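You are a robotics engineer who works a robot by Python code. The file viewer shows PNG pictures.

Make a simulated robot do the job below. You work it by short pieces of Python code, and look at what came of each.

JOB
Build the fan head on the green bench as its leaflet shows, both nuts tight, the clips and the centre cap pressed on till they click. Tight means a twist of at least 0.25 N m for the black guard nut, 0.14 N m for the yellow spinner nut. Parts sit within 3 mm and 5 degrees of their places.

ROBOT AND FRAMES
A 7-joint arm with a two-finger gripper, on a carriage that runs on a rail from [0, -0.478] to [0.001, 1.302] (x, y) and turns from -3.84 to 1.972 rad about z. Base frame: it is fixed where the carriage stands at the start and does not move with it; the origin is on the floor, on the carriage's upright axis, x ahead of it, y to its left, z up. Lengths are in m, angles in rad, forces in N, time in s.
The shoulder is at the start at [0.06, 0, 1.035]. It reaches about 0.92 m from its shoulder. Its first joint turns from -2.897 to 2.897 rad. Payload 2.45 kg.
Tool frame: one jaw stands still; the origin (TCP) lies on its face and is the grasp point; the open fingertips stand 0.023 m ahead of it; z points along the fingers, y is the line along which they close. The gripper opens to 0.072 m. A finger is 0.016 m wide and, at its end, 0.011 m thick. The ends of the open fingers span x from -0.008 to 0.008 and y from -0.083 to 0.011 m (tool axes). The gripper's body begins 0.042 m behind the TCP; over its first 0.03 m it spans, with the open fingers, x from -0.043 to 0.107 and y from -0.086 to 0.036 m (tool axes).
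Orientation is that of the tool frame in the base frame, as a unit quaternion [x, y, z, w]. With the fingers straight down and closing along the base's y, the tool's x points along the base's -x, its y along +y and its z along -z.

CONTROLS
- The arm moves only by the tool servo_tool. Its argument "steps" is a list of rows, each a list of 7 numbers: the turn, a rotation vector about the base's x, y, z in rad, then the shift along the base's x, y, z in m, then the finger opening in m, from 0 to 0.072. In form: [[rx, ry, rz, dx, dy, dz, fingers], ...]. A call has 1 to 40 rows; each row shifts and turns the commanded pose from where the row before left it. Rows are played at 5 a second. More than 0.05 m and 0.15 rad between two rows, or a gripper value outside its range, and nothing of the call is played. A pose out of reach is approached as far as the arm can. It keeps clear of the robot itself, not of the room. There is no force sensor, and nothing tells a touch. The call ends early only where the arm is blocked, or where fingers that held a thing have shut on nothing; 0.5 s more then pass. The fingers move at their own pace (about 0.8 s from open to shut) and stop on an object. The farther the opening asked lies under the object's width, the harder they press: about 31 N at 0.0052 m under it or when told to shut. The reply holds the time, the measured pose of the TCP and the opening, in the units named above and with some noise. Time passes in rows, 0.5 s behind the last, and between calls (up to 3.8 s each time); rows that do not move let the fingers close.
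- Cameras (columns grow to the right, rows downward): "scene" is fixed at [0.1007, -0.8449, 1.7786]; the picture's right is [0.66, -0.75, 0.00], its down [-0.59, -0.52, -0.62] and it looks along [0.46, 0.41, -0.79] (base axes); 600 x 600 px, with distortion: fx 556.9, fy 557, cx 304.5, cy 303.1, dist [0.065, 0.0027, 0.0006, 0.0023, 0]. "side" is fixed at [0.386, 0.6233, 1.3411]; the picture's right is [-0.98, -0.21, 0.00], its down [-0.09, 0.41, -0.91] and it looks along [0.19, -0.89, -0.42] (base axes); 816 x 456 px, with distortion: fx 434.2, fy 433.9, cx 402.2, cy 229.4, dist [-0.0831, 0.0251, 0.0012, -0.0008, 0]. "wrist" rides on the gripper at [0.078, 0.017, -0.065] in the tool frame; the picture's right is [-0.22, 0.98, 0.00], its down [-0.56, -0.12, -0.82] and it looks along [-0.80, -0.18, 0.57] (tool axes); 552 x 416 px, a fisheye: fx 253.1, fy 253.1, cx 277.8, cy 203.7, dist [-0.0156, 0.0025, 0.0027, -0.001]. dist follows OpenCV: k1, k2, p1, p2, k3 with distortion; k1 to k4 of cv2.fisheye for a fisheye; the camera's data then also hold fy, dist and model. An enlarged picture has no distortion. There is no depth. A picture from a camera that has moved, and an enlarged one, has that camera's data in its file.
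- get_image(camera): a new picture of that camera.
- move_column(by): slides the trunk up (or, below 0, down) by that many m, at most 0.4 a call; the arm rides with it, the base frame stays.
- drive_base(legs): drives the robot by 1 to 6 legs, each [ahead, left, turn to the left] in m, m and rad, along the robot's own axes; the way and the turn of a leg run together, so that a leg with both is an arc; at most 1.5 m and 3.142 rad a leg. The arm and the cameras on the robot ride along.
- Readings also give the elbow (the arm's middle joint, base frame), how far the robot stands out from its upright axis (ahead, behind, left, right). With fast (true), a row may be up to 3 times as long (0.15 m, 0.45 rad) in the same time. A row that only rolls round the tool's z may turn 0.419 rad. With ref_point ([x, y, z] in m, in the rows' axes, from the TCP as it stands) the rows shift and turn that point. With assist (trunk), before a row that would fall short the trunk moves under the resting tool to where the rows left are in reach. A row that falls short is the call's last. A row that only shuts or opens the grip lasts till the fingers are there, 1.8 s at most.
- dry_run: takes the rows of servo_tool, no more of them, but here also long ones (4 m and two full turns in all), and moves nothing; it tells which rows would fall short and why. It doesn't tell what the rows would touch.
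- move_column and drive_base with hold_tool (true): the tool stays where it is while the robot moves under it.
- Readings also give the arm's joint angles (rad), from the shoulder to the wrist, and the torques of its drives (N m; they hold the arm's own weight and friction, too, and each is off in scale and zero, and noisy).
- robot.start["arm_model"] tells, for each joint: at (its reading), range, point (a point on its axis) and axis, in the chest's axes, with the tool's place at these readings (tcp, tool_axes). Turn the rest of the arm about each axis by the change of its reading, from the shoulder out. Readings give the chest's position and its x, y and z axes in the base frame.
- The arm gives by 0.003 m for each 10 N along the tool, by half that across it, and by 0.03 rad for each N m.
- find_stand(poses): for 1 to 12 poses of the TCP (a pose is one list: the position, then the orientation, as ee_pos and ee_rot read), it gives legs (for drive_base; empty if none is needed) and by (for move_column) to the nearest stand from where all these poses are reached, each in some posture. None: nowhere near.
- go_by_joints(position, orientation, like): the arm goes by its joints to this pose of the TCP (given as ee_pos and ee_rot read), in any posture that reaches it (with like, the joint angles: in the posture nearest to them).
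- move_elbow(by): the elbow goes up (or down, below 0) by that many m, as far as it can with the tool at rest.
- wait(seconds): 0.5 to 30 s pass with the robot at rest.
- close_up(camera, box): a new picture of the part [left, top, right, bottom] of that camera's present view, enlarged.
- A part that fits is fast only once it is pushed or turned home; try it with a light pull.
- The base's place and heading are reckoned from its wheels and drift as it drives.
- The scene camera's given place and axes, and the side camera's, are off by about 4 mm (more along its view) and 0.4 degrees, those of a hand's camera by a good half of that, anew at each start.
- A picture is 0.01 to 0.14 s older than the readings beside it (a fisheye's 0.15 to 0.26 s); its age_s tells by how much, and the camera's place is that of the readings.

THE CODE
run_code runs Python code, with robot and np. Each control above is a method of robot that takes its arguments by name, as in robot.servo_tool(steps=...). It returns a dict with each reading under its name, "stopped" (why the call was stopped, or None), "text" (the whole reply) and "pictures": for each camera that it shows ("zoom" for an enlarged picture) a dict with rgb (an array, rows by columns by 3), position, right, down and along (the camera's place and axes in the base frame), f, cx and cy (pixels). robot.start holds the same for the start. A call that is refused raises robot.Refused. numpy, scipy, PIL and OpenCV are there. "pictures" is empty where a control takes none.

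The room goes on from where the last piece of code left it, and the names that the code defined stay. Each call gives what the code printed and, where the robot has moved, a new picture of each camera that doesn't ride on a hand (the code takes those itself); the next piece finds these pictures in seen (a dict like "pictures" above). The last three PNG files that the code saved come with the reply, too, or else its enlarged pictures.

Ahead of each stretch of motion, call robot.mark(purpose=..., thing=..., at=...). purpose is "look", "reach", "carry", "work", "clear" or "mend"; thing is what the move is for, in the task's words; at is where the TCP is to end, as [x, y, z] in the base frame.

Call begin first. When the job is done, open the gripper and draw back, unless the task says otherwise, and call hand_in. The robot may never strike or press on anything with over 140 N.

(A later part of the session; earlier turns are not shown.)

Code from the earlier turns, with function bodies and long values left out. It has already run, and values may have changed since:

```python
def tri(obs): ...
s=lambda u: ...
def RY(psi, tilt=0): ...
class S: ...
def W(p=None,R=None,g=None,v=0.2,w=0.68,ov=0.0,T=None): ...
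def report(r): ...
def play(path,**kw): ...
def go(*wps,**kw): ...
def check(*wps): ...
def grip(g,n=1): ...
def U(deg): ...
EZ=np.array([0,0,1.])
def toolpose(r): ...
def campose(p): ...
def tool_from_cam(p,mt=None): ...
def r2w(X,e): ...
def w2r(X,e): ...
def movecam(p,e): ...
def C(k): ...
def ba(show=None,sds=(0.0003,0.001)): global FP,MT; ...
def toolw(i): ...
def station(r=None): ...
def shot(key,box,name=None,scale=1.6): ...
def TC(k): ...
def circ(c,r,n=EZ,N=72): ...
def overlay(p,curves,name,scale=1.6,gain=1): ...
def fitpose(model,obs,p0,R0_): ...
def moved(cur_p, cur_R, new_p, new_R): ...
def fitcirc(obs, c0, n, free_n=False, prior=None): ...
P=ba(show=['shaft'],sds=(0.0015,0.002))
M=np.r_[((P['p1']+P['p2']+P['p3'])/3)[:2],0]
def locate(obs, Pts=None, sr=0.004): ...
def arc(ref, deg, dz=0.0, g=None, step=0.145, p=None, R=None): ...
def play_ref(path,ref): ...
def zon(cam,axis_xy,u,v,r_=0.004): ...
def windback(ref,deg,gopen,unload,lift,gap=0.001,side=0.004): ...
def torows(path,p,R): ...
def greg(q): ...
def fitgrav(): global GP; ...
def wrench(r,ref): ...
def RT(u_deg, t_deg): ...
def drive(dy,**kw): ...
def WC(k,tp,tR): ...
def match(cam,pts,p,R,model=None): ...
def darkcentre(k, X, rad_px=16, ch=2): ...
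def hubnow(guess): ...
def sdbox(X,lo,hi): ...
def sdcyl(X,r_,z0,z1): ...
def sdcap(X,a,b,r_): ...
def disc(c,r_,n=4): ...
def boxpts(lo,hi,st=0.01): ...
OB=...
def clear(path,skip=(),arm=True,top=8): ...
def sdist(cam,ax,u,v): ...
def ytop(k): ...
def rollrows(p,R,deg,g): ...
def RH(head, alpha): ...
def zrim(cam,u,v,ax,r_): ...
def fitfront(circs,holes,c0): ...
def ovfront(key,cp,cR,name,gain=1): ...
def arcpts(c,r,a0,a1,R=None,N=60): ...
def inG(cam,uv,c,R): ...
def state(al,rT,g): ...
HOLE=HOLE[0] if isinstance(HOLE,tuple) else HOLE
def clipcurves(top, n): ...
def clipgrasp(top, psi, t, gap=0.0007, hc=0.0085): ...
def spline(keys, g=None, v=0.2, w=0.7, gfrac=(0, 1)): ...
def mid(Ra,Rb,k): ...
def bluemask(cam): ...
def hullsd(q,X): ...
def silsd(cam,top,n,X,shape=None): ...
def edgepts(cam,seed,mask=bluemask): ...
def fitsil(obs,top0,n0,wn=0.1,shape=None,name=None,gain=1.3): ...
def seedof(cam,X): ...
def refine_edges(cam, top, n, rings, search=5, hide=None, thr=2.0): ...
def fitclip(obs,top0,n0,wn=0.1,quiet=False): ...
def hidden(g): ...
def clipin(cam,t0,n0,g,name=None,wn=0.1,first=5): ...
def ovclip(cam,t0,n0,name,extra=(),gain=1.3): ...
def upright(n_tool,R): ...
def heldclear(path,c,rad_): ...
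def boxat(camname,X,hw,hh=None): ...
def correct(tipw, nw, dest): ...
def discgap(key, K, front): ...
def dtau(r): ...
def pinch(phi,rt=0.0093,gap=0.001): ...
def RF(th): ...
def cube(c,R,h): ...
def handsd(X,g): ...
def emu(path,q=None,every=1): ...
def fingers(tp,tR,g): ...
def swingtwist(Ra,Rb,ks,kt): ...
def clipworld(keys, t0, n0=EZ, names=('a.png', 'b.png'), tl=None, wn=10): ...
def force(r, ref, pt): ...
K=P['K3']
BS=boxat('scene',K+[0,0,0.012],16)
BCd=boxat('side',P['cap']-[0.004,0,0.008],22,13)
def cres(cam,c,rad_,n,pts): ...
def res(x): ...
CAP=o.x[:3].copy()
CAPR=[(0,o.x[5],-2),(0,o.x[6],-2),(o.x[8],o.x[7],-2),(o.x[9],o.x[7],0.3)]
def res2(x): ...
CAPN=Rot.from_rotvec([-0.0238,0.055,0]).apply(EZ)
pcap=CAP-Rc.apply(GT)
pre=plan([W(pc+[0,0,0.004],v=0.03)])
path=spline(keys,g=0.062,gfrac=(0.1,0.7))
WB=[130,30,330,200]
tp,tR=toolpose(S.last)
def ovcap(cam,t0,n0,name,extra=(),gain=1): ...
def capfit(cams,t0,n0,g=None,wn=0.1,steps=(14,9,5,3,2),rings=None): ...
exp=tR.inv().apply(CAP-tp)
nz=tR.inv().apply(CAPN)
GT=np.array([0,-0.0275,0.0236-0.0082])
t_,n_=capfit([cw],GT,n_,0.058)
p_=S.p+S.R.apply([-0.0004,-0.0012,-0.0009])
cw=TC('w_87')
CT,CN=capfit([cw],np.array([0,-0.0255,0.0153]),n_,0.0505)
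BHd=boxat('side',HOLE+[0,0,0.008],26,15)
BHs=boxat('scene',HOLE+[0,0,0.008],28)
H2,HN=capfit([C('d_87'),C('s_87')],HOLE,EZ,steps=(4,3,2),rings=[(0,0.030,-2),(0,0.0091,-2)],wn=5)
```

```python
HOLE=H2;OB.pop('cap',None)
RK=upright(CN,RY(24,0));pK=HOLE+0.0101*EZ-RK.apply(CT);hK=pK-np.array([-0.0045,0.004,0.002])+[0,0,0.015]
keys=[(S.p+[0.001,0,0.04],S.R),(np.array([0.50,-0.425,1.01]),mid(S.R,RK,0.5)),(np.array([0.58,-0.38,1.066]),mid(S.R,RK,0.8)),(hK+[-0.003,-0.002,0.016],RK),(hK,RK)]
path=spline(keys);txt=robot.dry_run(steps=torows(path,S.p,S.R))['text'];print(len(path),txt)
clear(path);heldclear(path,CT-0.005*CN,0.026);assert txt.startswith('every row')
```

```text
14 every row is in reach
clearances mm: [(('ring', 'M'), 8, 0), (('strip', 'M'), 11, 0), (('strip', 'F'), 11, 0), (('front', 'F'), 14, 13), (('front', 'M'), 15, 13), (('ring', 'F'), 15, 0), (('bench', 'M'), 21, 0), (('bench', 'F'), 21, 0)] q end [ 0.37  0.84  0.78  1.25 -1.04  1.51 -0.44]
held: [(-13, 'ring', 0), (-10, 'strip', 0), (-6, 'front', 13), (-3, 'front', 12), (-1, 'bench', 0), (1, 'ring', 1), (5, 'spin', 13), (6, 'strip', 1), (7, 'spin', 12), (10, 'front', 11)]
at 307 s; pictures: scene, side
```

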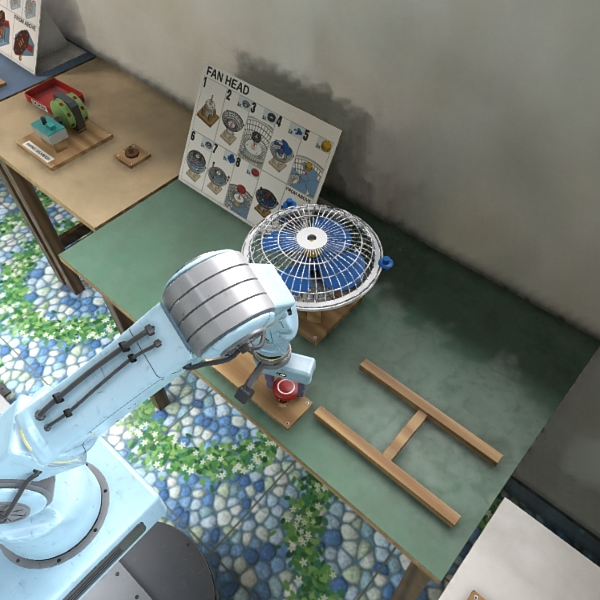

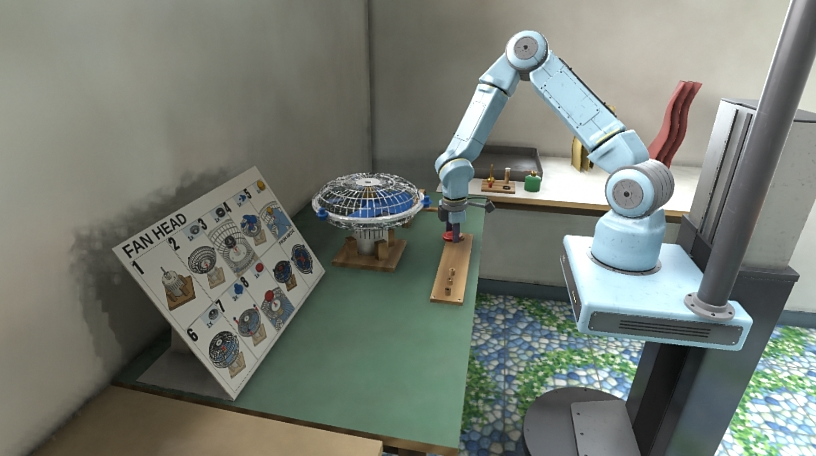

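```python
robot.mark(purpose='carry',thing='centre cap',at=list(pK))
r=play(path)
station();shot('w_88',WB);shot('d_88',BHd,'b.png');shot('s_88',BHs,'c.png');cw=TC('w_88');tp,tR=toolpose(S.last)
CT,CN=capfit([cw],CT,CN,0.0505,steps=(4,3,2));print(CT,CN,tR.apply(CN))
exp=tR.inv().apply(HOLE-tp);nz=tR.inv().apply(EZ);ovcap(cw,CT,CN,'a.png',[circ(exp,0.03,nz),circ(exp,0.0091,nz)])
```

```text
t 309.7 stopped None pos [0.6694, -0.3289, 1.0415] err mm [-2.7  2.4  2.8] mrad [1.3 8.7 6.1] grip 0.0502
   q [0.367, 0.846, 0.789, 1.244, -1.044, 1.536, -0.454] tau [0.12, -17.87, 4.82, -7.12, -0.1, -0.22, -0.05]
  n 271 median 0.02 inl 1.0
[-0.0008 -0.0254  0.015 ] [ 0.0049 -0.0102 -0.9999] [ 0.0059 -0.0018  1.    ]
at 310 s; pictures: scene, side, b.png, c.png, a.png
```

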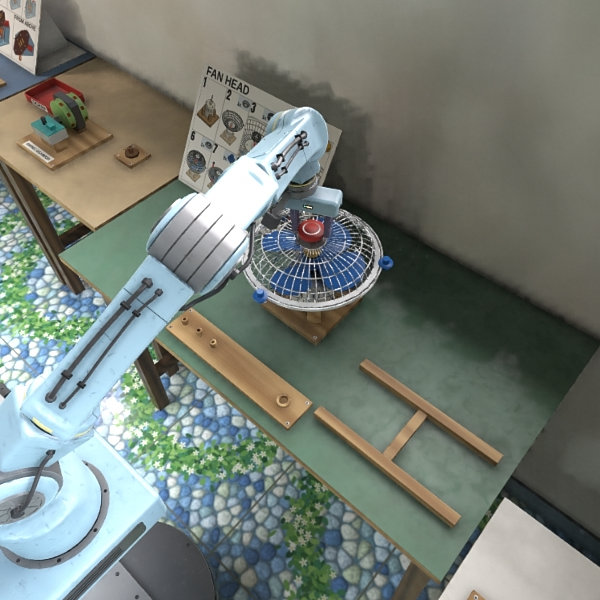

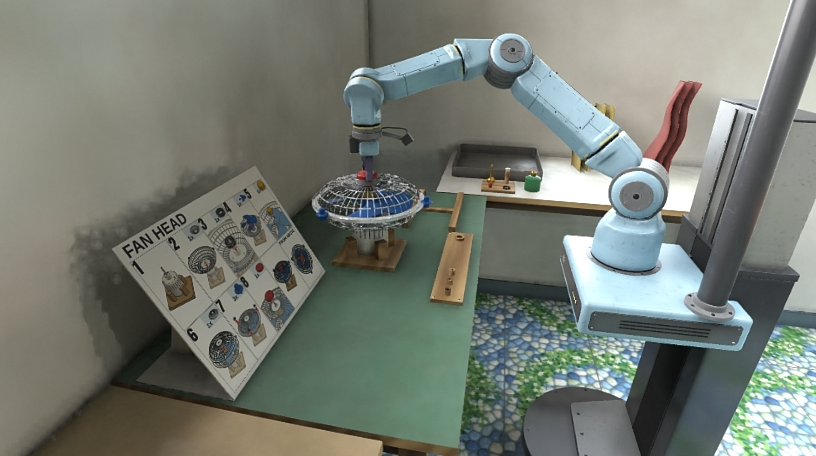

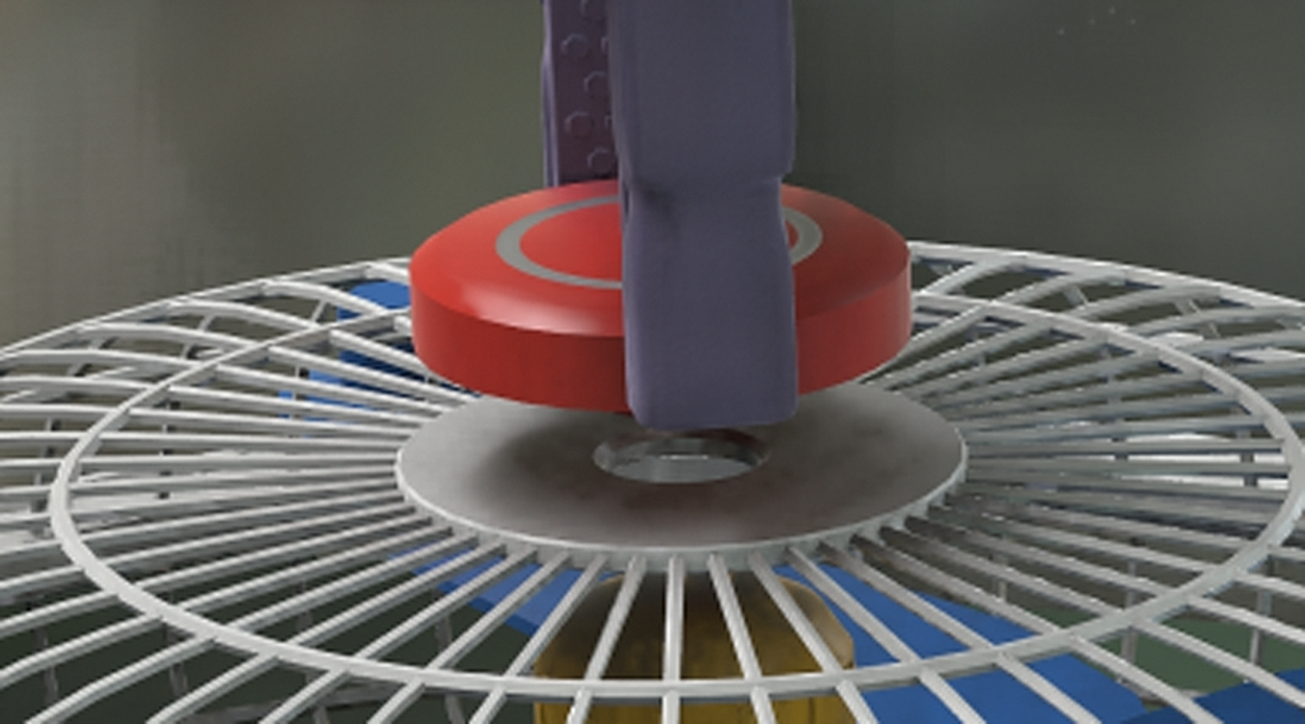

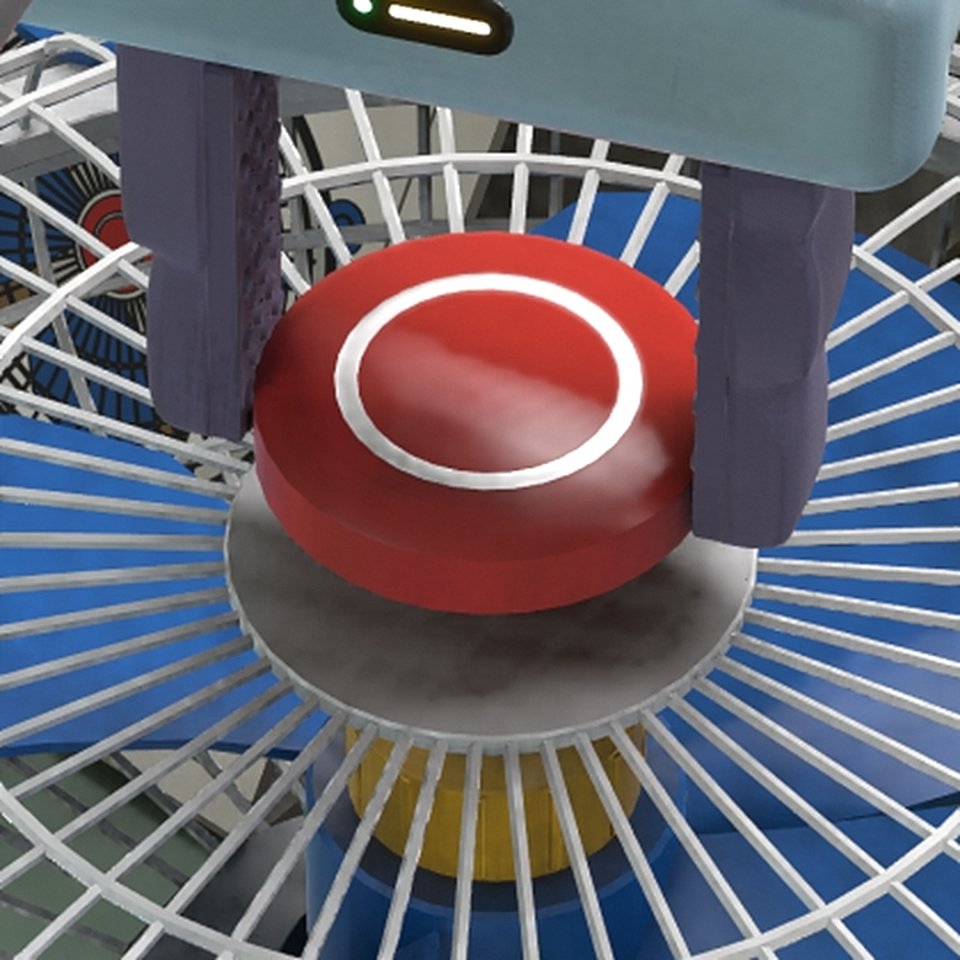

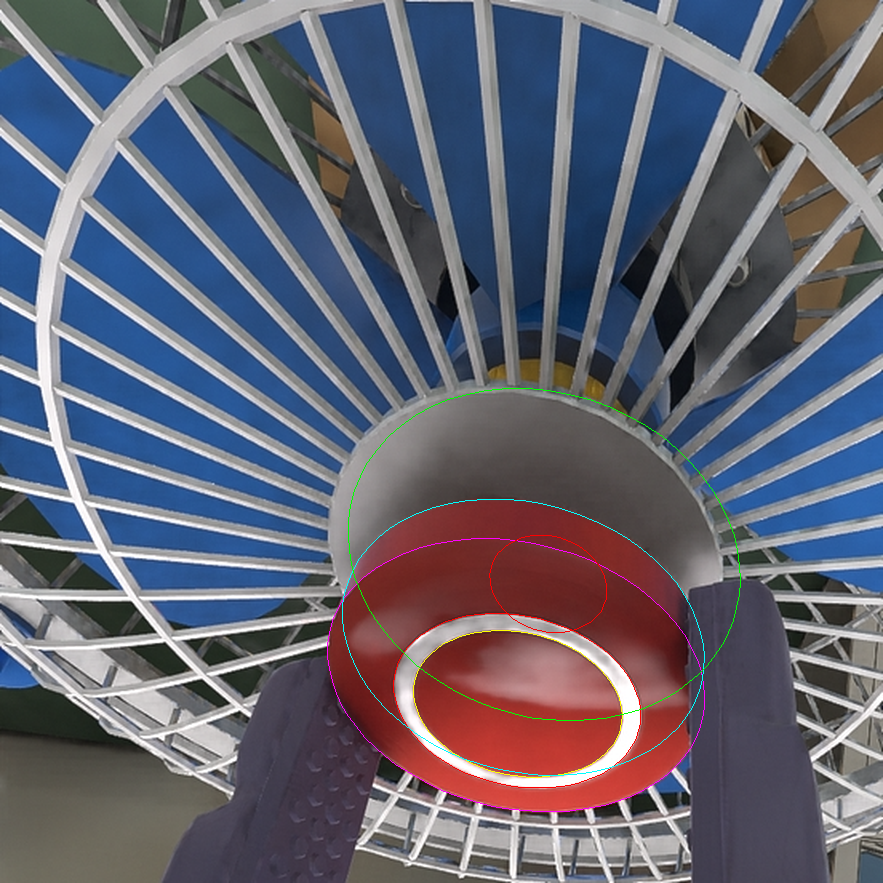

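```python
cs,cd=C('s_88'),C('d_88')
t0=tri([(cs,s(489),s(381)),(cd,s(659),s(241))])[0]
tw,nw=capfit([cs,cd],t0,EZ,steps=(4,3,2),wn=2);print('underside - hole',tw-0.0101*nw-HOLE,nw)
ovcap(cd,tw,nw,'a.png');kt=CT+tR.inv().apply(HOLE-tw);ovcap(cw,CT,CN,'b.png',[circ(kt,0.03,nz)])
```

```text
n 483 median 0.25 inl 0.98
underside - hole [0.001  0.0015 0.0137] [ 0.0091 -0.0006  1.    ]
at 310 s; pictures: a.png, b.png
```

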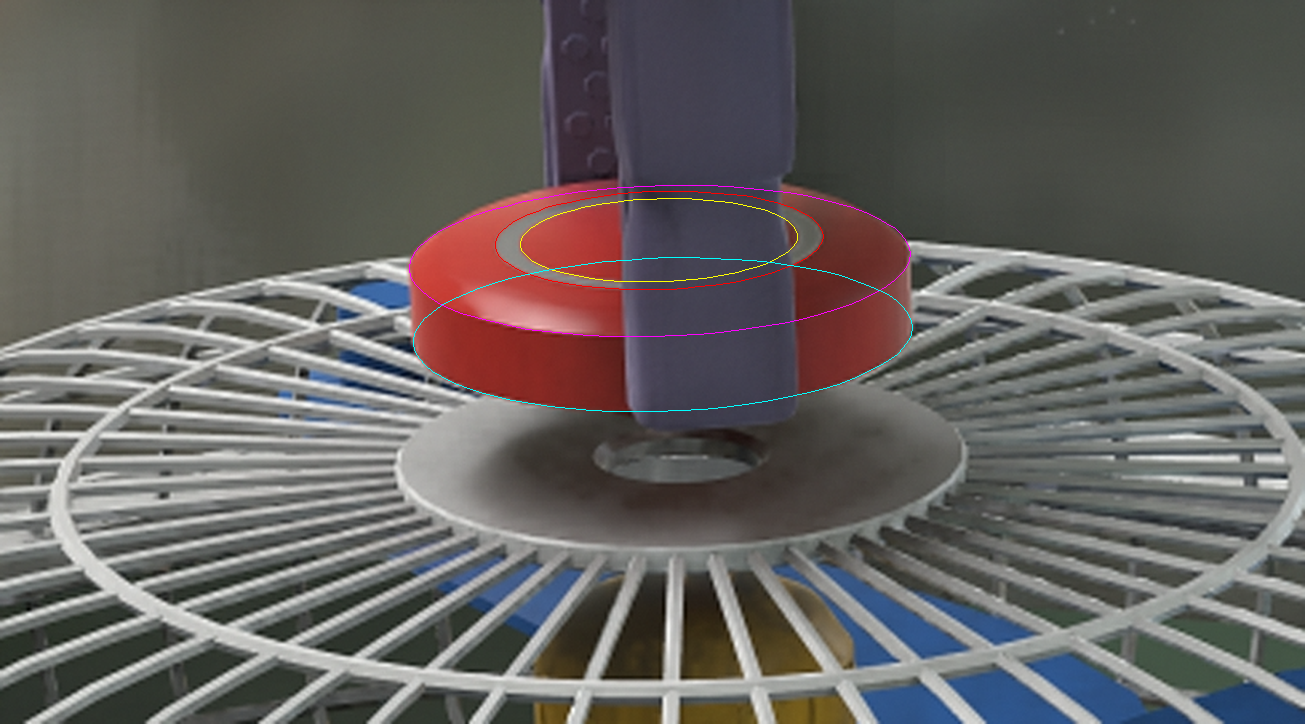

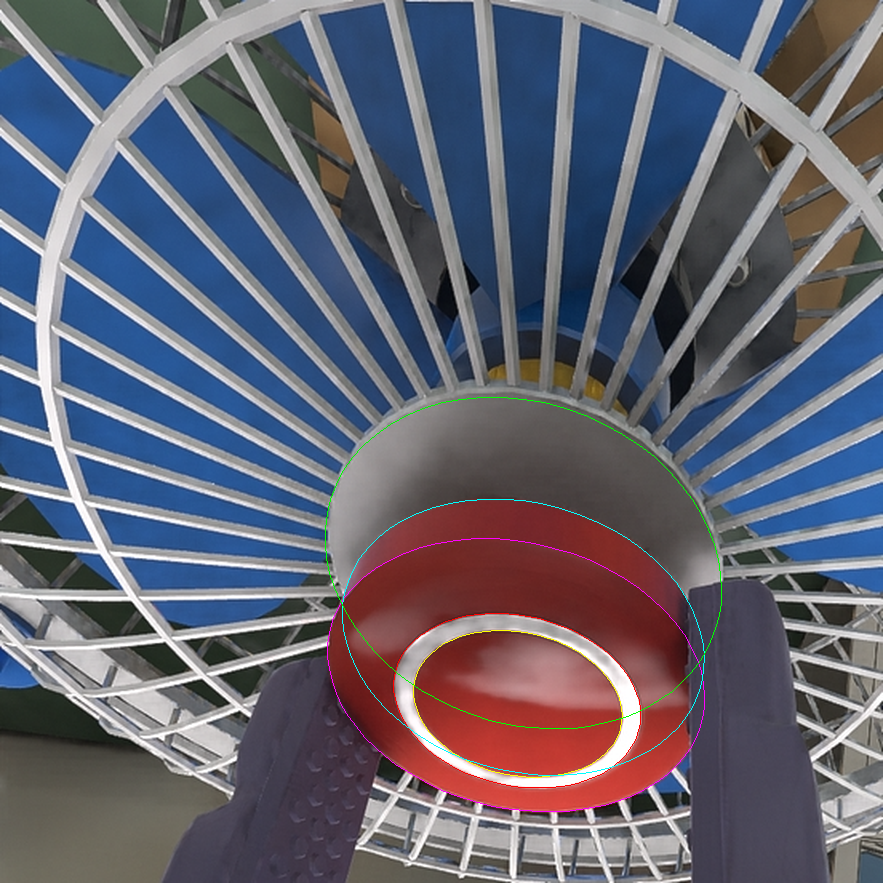

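```python
p_,R_=correct(tw-0.0101*nw,np.array([0.008,-0.001,1.0]),HOLE+[0,0,0.009]);ref=S.last
r=go(W(p_,R_,v=0.012),W(p_-[0,0,0.0055],v=0.012,ov=0.3));F=force(r,ref,CT-0.012*CN)
def capnow(i,h,names=('a.png',)):
    station();shot(f'd_{i}',BHd);shot(f's_{i}',BHs);cams=[C(f'd_{i}'),C(f's_{i}')]
    tw,nw=capfit(cams,HOLE+[0,0,0.0101+h],EZ,wn=2);print('underside - hole',tw-0.0101*nw-HOLE,nw)
    for c,nm in zip(cams,names): ovcap(c,tw,nw,nm,[circ(HOLE,0.03)])
    return tw,nw
tw,nw=capnow(89,0.0035)
```

```text
t 311.4 stopped None pos [0.6674, -0.3295, 1.0314] err mm [-3.5  3.2  3. ] mrad [2.  8.4 8.5] grip 0.0502
   q [0.379, 0.846, 0.792, 1.283, -1.038, 1.482, -0.419] tau [0.47, -17.3, 4.58, -6.79, -0.12, -0.07, -0.01]
dtau [ 0.35  0.57 -0.24  0.33 -0.02  0.15  0.04] force N [0.7 0.5 0.9]
  n 478 median 0.24 inl 0.98
underside - hole [-0.0009 -0.0004  0.004 ] [-0.0057  0.0001  1.    ]
at 311 s; pictures: scene, side, a.png
```

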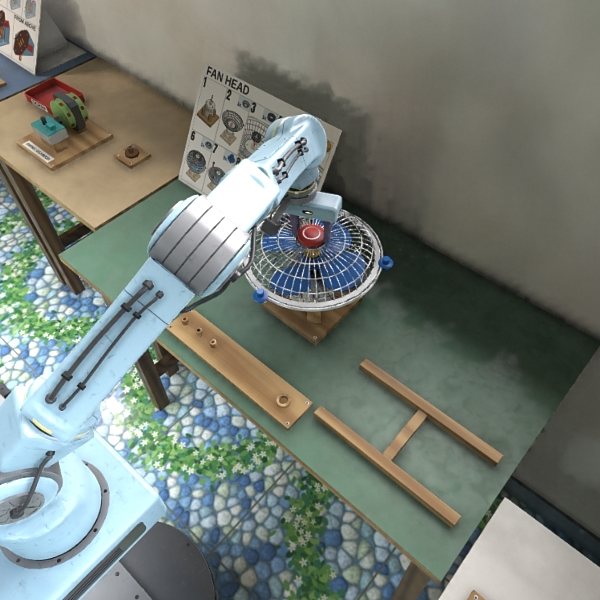

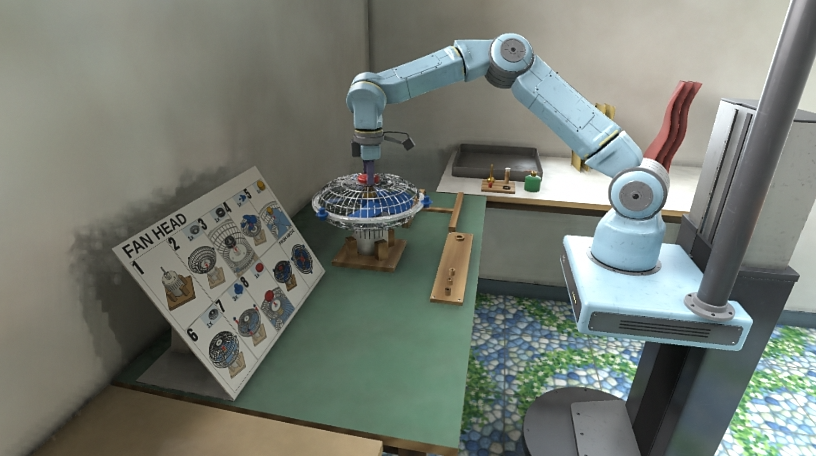

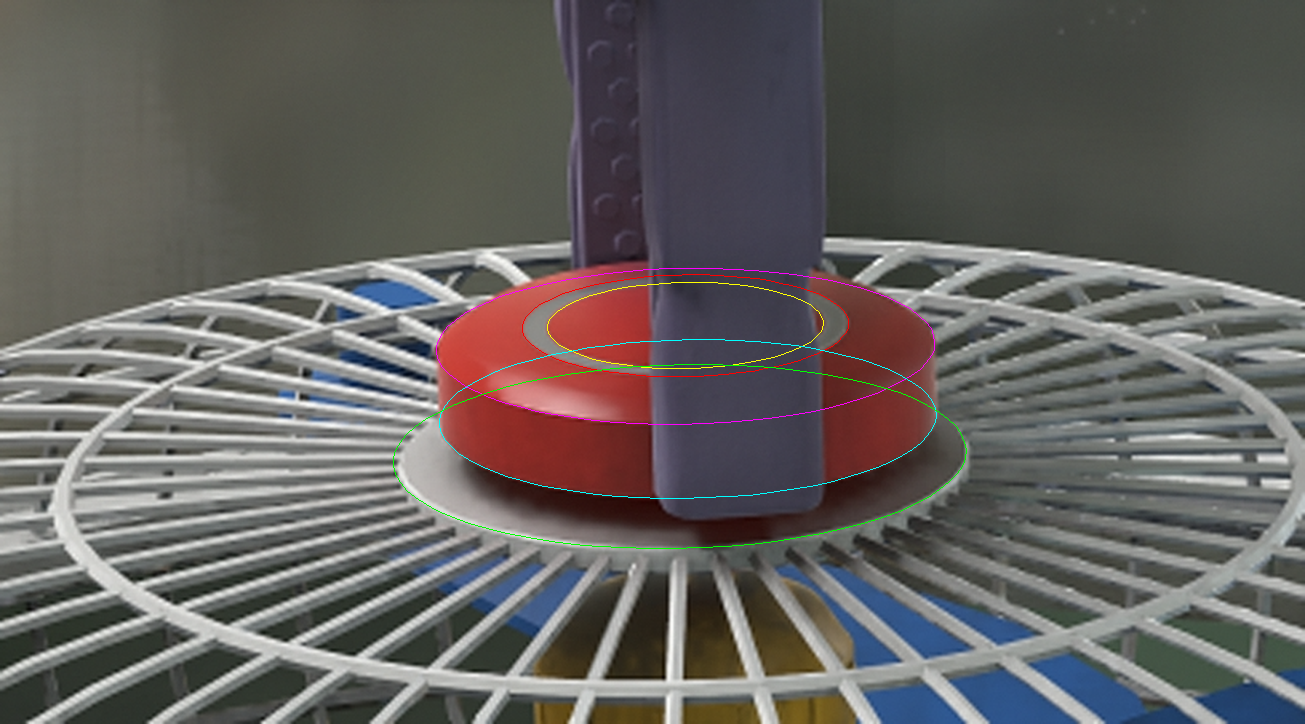

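```python
robot.mark(purpose='work',thing='centre cap',at=list(pK))
ref=S.last;x_,y_=S.p[0]+0.0006,S.p[1]+0.0004;zfree=S.p[2]-0.004
r=go(W([x_,y_,zfree+0.002],v=0.01),W([x_,y_,zfree-0.003],v=0.012,ov=0.2));F=force(r,ref,CT-0.012*CN)
tw,nw=capnow(90,0.0005)
```

```text
t 312.6 stopped None pos [0.6686, -0.3296, 1.0273] err mm [-2.9  2.7  5.9] mrad [-3.   3.3  2.2] grip 0.0502
   q [0.375, 0.85, 0.787, 1.286, -1.04, 1.471, -0.408] tau [-0.84, -14.44, 3.42, -4.83, -0.07, -0.25, -0.01]
dtau [-1.31  2.86 -1.16  1.96  0.05 -0.18  0.  ] force N [-1.1 -0.9  5.7]
  n 462 median 0.24 inl 0.98
underside - hole [-0.0005  0.      0.0011] [-0.0088  0.0047  1.    ]
at 313 s; pictures: scene, side, a.png
```

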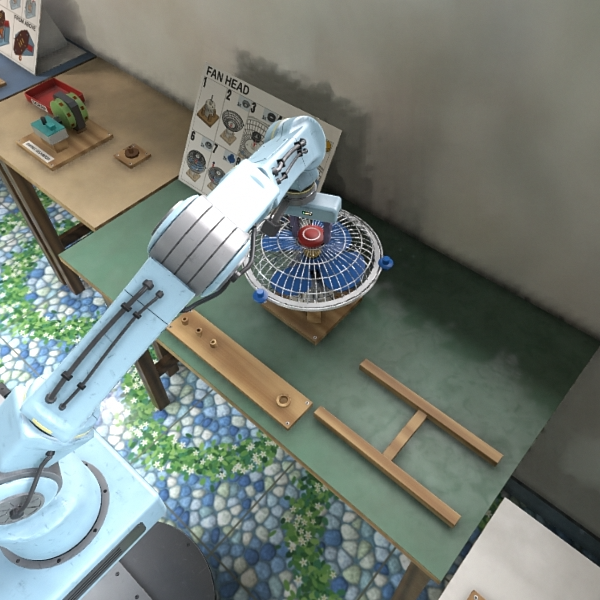

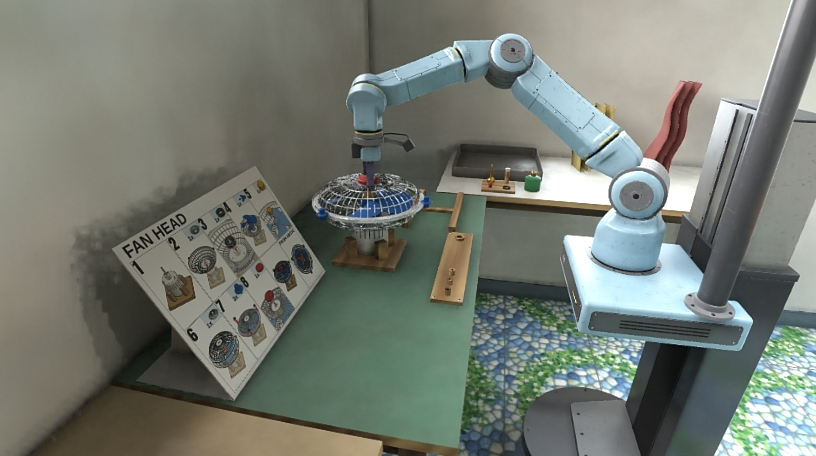

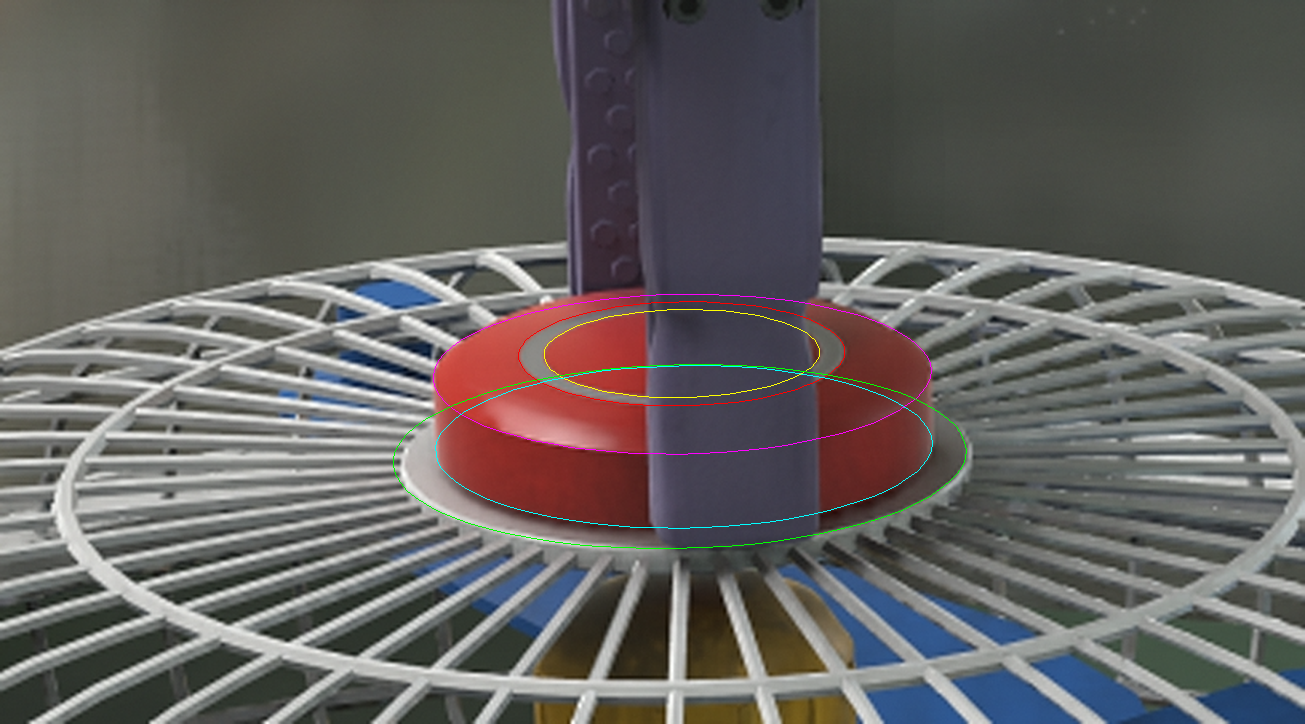

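```python
r=go(W([x_,y_,zfree-0.010],v=0.015));F=force(r,ref,CT-0.012*CN)
tw,nw=capnow(91,0.0003)
```

```text
t 313.7 stopped None pos [0.6675, -0.3281, 1.0276] err mm [-4.   4.2 13.2] mrad [-2.6  1.3  4.2] grip 0.0502
   q [0.375, 0.85, 0.787, 1.29, -1.038, 1.463, -0.403] tau [-1.36, -8.95, 1.58, -0.18, 0.13, -0.15, -0.01]
dtau [-1.83  8.35 -3.    6.61  0.25 -0.08  0.  ] force N [-0.4 -1.2 16.3]
  n 470 median 0.25 inl 0.98
underside - hole [-0.0006 -0.0001  0.0002] [-0.0043  0.0047  1.    ]
at 314 s; pictures: scene, side, a.png
```

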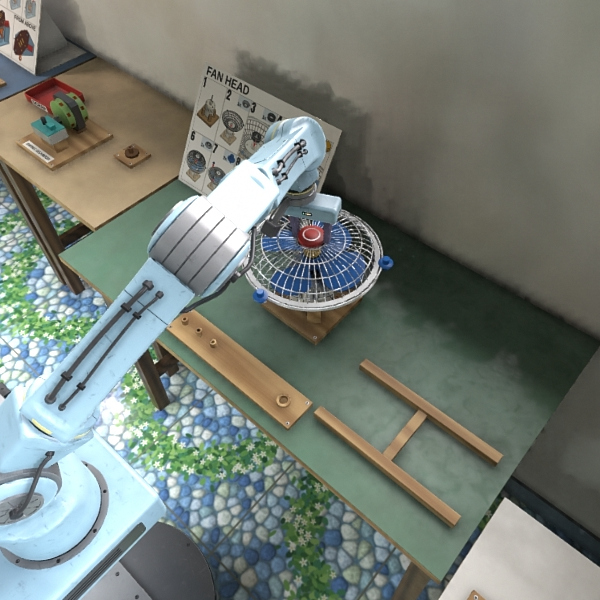

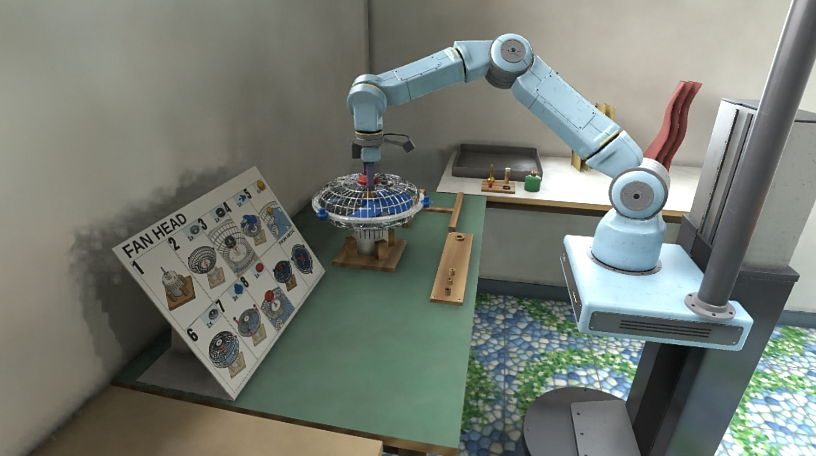

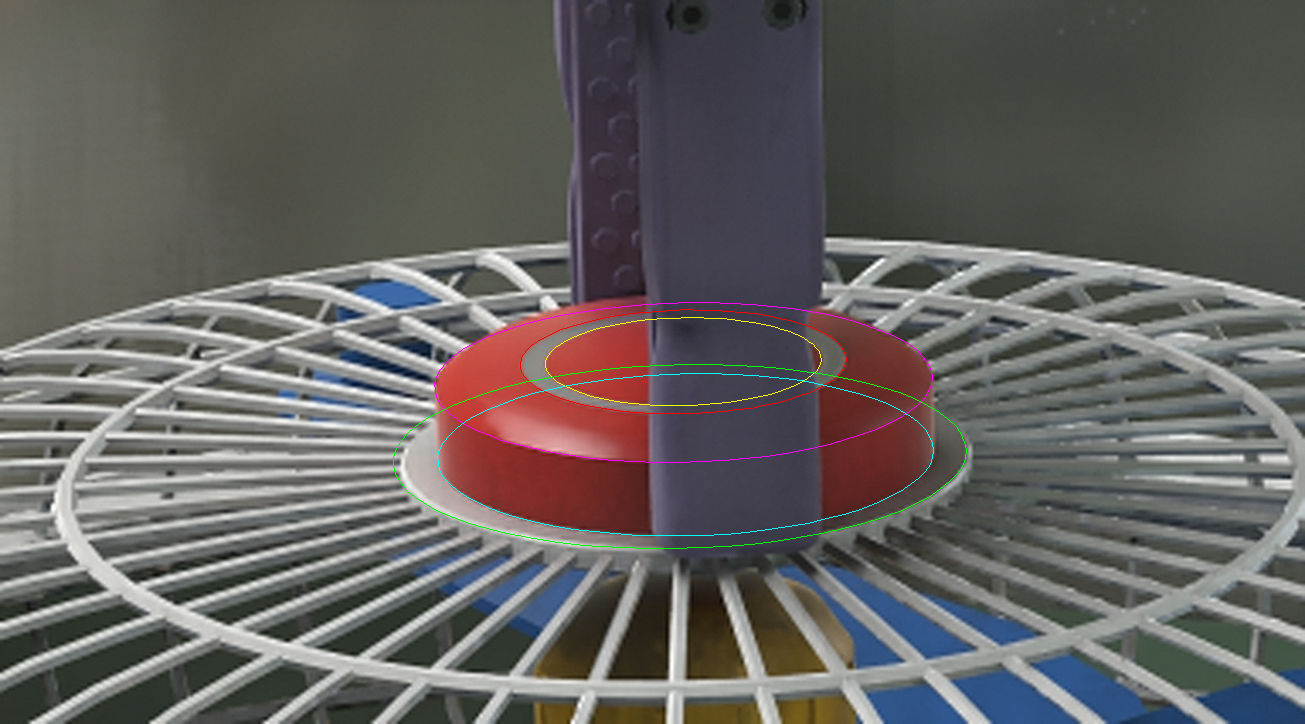

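```python
r=go(W([x_,y_,zfree+0.0022],v=0.025));F=force(r,ref,CT-0.012*CN)
shot('d_92',BHd);shot('s_92',BHs)
r=play([(np.array([x_,y_,zfree-0.0003]),S.R,S.g)]);F=force(r,ref,CT-0.012*CN)
cams=[C('d_92'),C('s_92')];tw,nw=capfit(cams,HOLE+[0,0,0.0104],EZ,wn=2);print('under pull: underside - hole',tw-0.0101*nw-HOLE,nw);ovcap(cams[0],tw,nw,'b.png',[circ(HOLE,0.03)])
tw,nw=capnow(93,0.0003)
```

```text
t 314.8 stopped None pos [0.6678, -0.3281, 1.028] err mm [-3.7  4.2  1.4] mrad [0.9 4.1 6.5] grip 0.0502
   q [0.375, 0.848, 0.785, 1.286, -1.031, 1.471, -0.415] tau [-0.03, -17.99, 5.21, -7.99, -0.25, 0.0, -0.11]
dtau [-0.5  -0.69  0.63 -1.2  -0.13  0.07 -0.1 ] force N [-0.4 -0.4 -1.8]
t 315.4 stopped None pos [0.6679, -0.3282, 1.0277] err mm [-3.6  4.1  3.6] mrad [-0.7  1.7  6.6] grip 0.0502
   q [0.375, 0.85, 0.784, 1.286, -1.033, 1.47, -0.412] tau [-0.82, -16.55, 4.37, -6.95, -0.19, -0.14, -0.05]
dtau [-1.29  0.75 -0.21 -0.16 -0.07 -0.07 -0.04] force N [-1.  -0.9  1.2]
  n 467 median 0.24 inl 0.98
under pull: underside - hole [-0.0005 -0.      0.0002] [0.0021 0.0006 1.    ]
  n 474 median 0.23 inl 0.97
underside - hole [-0.0003  0.      0.0002] [0.0013 0.0016 1.    ]
at 315 s; pictures: scene, side, b.png, a.png
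```

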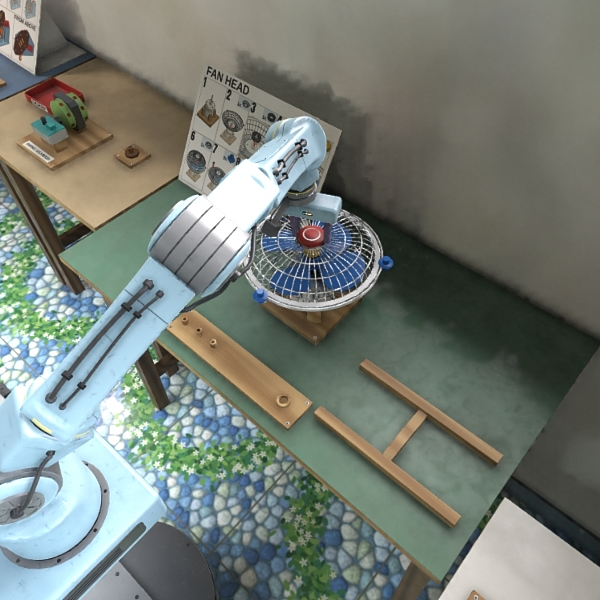

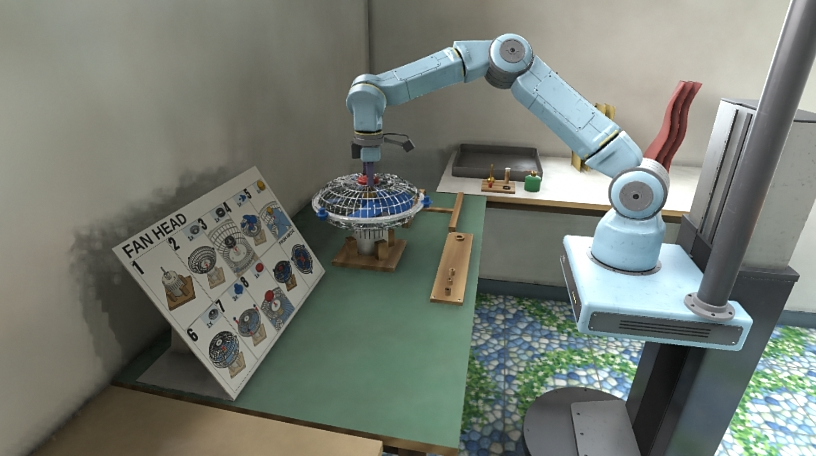

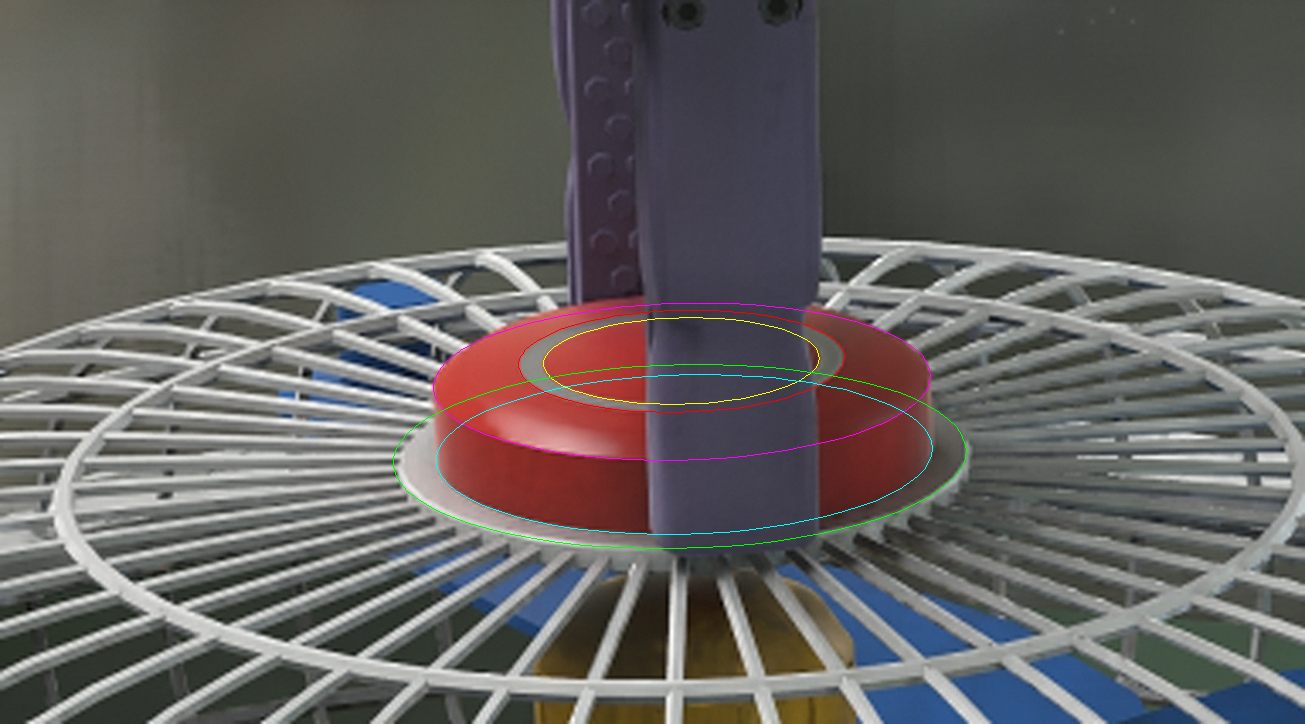

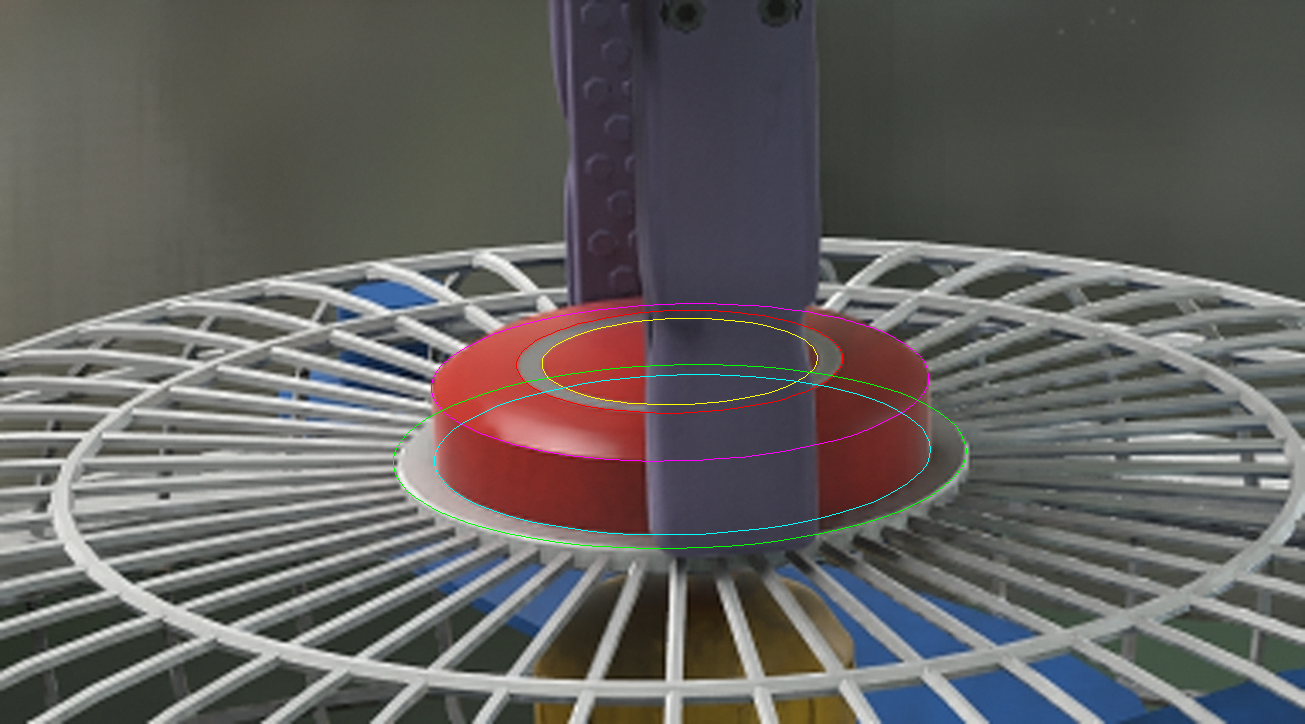

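```python
sv=(S.p.copy(),S.R,S.g)
p2=S.p+S.R.apply([0,0.004,0])+[0,0,0.0012]
pre=[(S.p,S.R,0.062),(p2,S.R,0.062)]
S.p,S.g=p2,0.062
pend=np.array([0.46,-0.25,1.12])
path=spline([(p2+[0,0,0.035],S.R),(np.array([0.6,-0.305,1.11]),S.R),(pend,S.R)],g=0.07);S.p,S.R,S.g=sv
txt=robot.dry_run(steps=torows(pre+path,S.p,S.R))['text'];print(txt);assert txt.startswith('every row')
robot.mark(purpose='clear',thing='centre cap',at=list(pend))
r=play(pre+path)
tw,nw=capnow(94,0.0003,names=())
H3,HN=capfit([C('d_94'),C('s_94')],HOLE,EZ,steps=(4,3,2),rings=[(0,0.030,-0.2)],wn=200);print('plate',H3-M,'cap on plate',tw-0.0101*nw-H3)
for nm,Kc in (('K1',np.array([0.7522,-0.2254,0.9585])),('K2',P['K2']),('K3',P['K3'])):
    shot('d_f'+nm,boxat('side',Kc+[0,0,0.008],22,13));shot('s_f'+nm,boxat('scene',Kc+[0,0,0.012],16))
    if nm!='K3': t_,n_=clipworld(['d_f'+nm,'s_f'+nm],Kc+[0,0,0.0153],names=(),tl=1);print(nm,t_-0.015*n_-Kc,n_)
ovclip(C('s_fK3'),P['K3']+[0,0,0.0152],EZ,'c.png')
shot('d_fin',[300,160,450,280],'a.png');shot('s_fin',[230,185,400,355],'b.png')
```

```text
every row is in reach
t 318.5 stopped None pos [0.4557, -0.2471, 1.1215] err mm [-4.3  2.9  1.5] mrad [-5.4  4.8  4.1] grip 0.0685
   q [0.607, 0.304, 1.059, 1.909, -0.679, 1.302, -0.202] tau [-0.92, -7.96, 2.65, -8.41, -0.15, 0.03, -0.07]
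  n 589 median 0.24 inl 0.99
underside - hole [-0.0002 -0.0002  0.0002] [0.0006 0.0006 1.    ]
  n 91 median 0.24 inl 0.97
plate [0.0001 0.0007 1.0005] cap on plate [0.     0.     0.0005]
  n 375 median 0.24 inl 0.98
K1 [0.     0.0001 0.0004] [-0.0002  0.004   1.    ]
  n 411 median 0.24 inl 0.97
K2 [ 0.0001 -0.0002  0.0001] [0.0029 0.0036 1.    ]
at 319 s; pictures: scene, side, c.png, a.png, b.png
```

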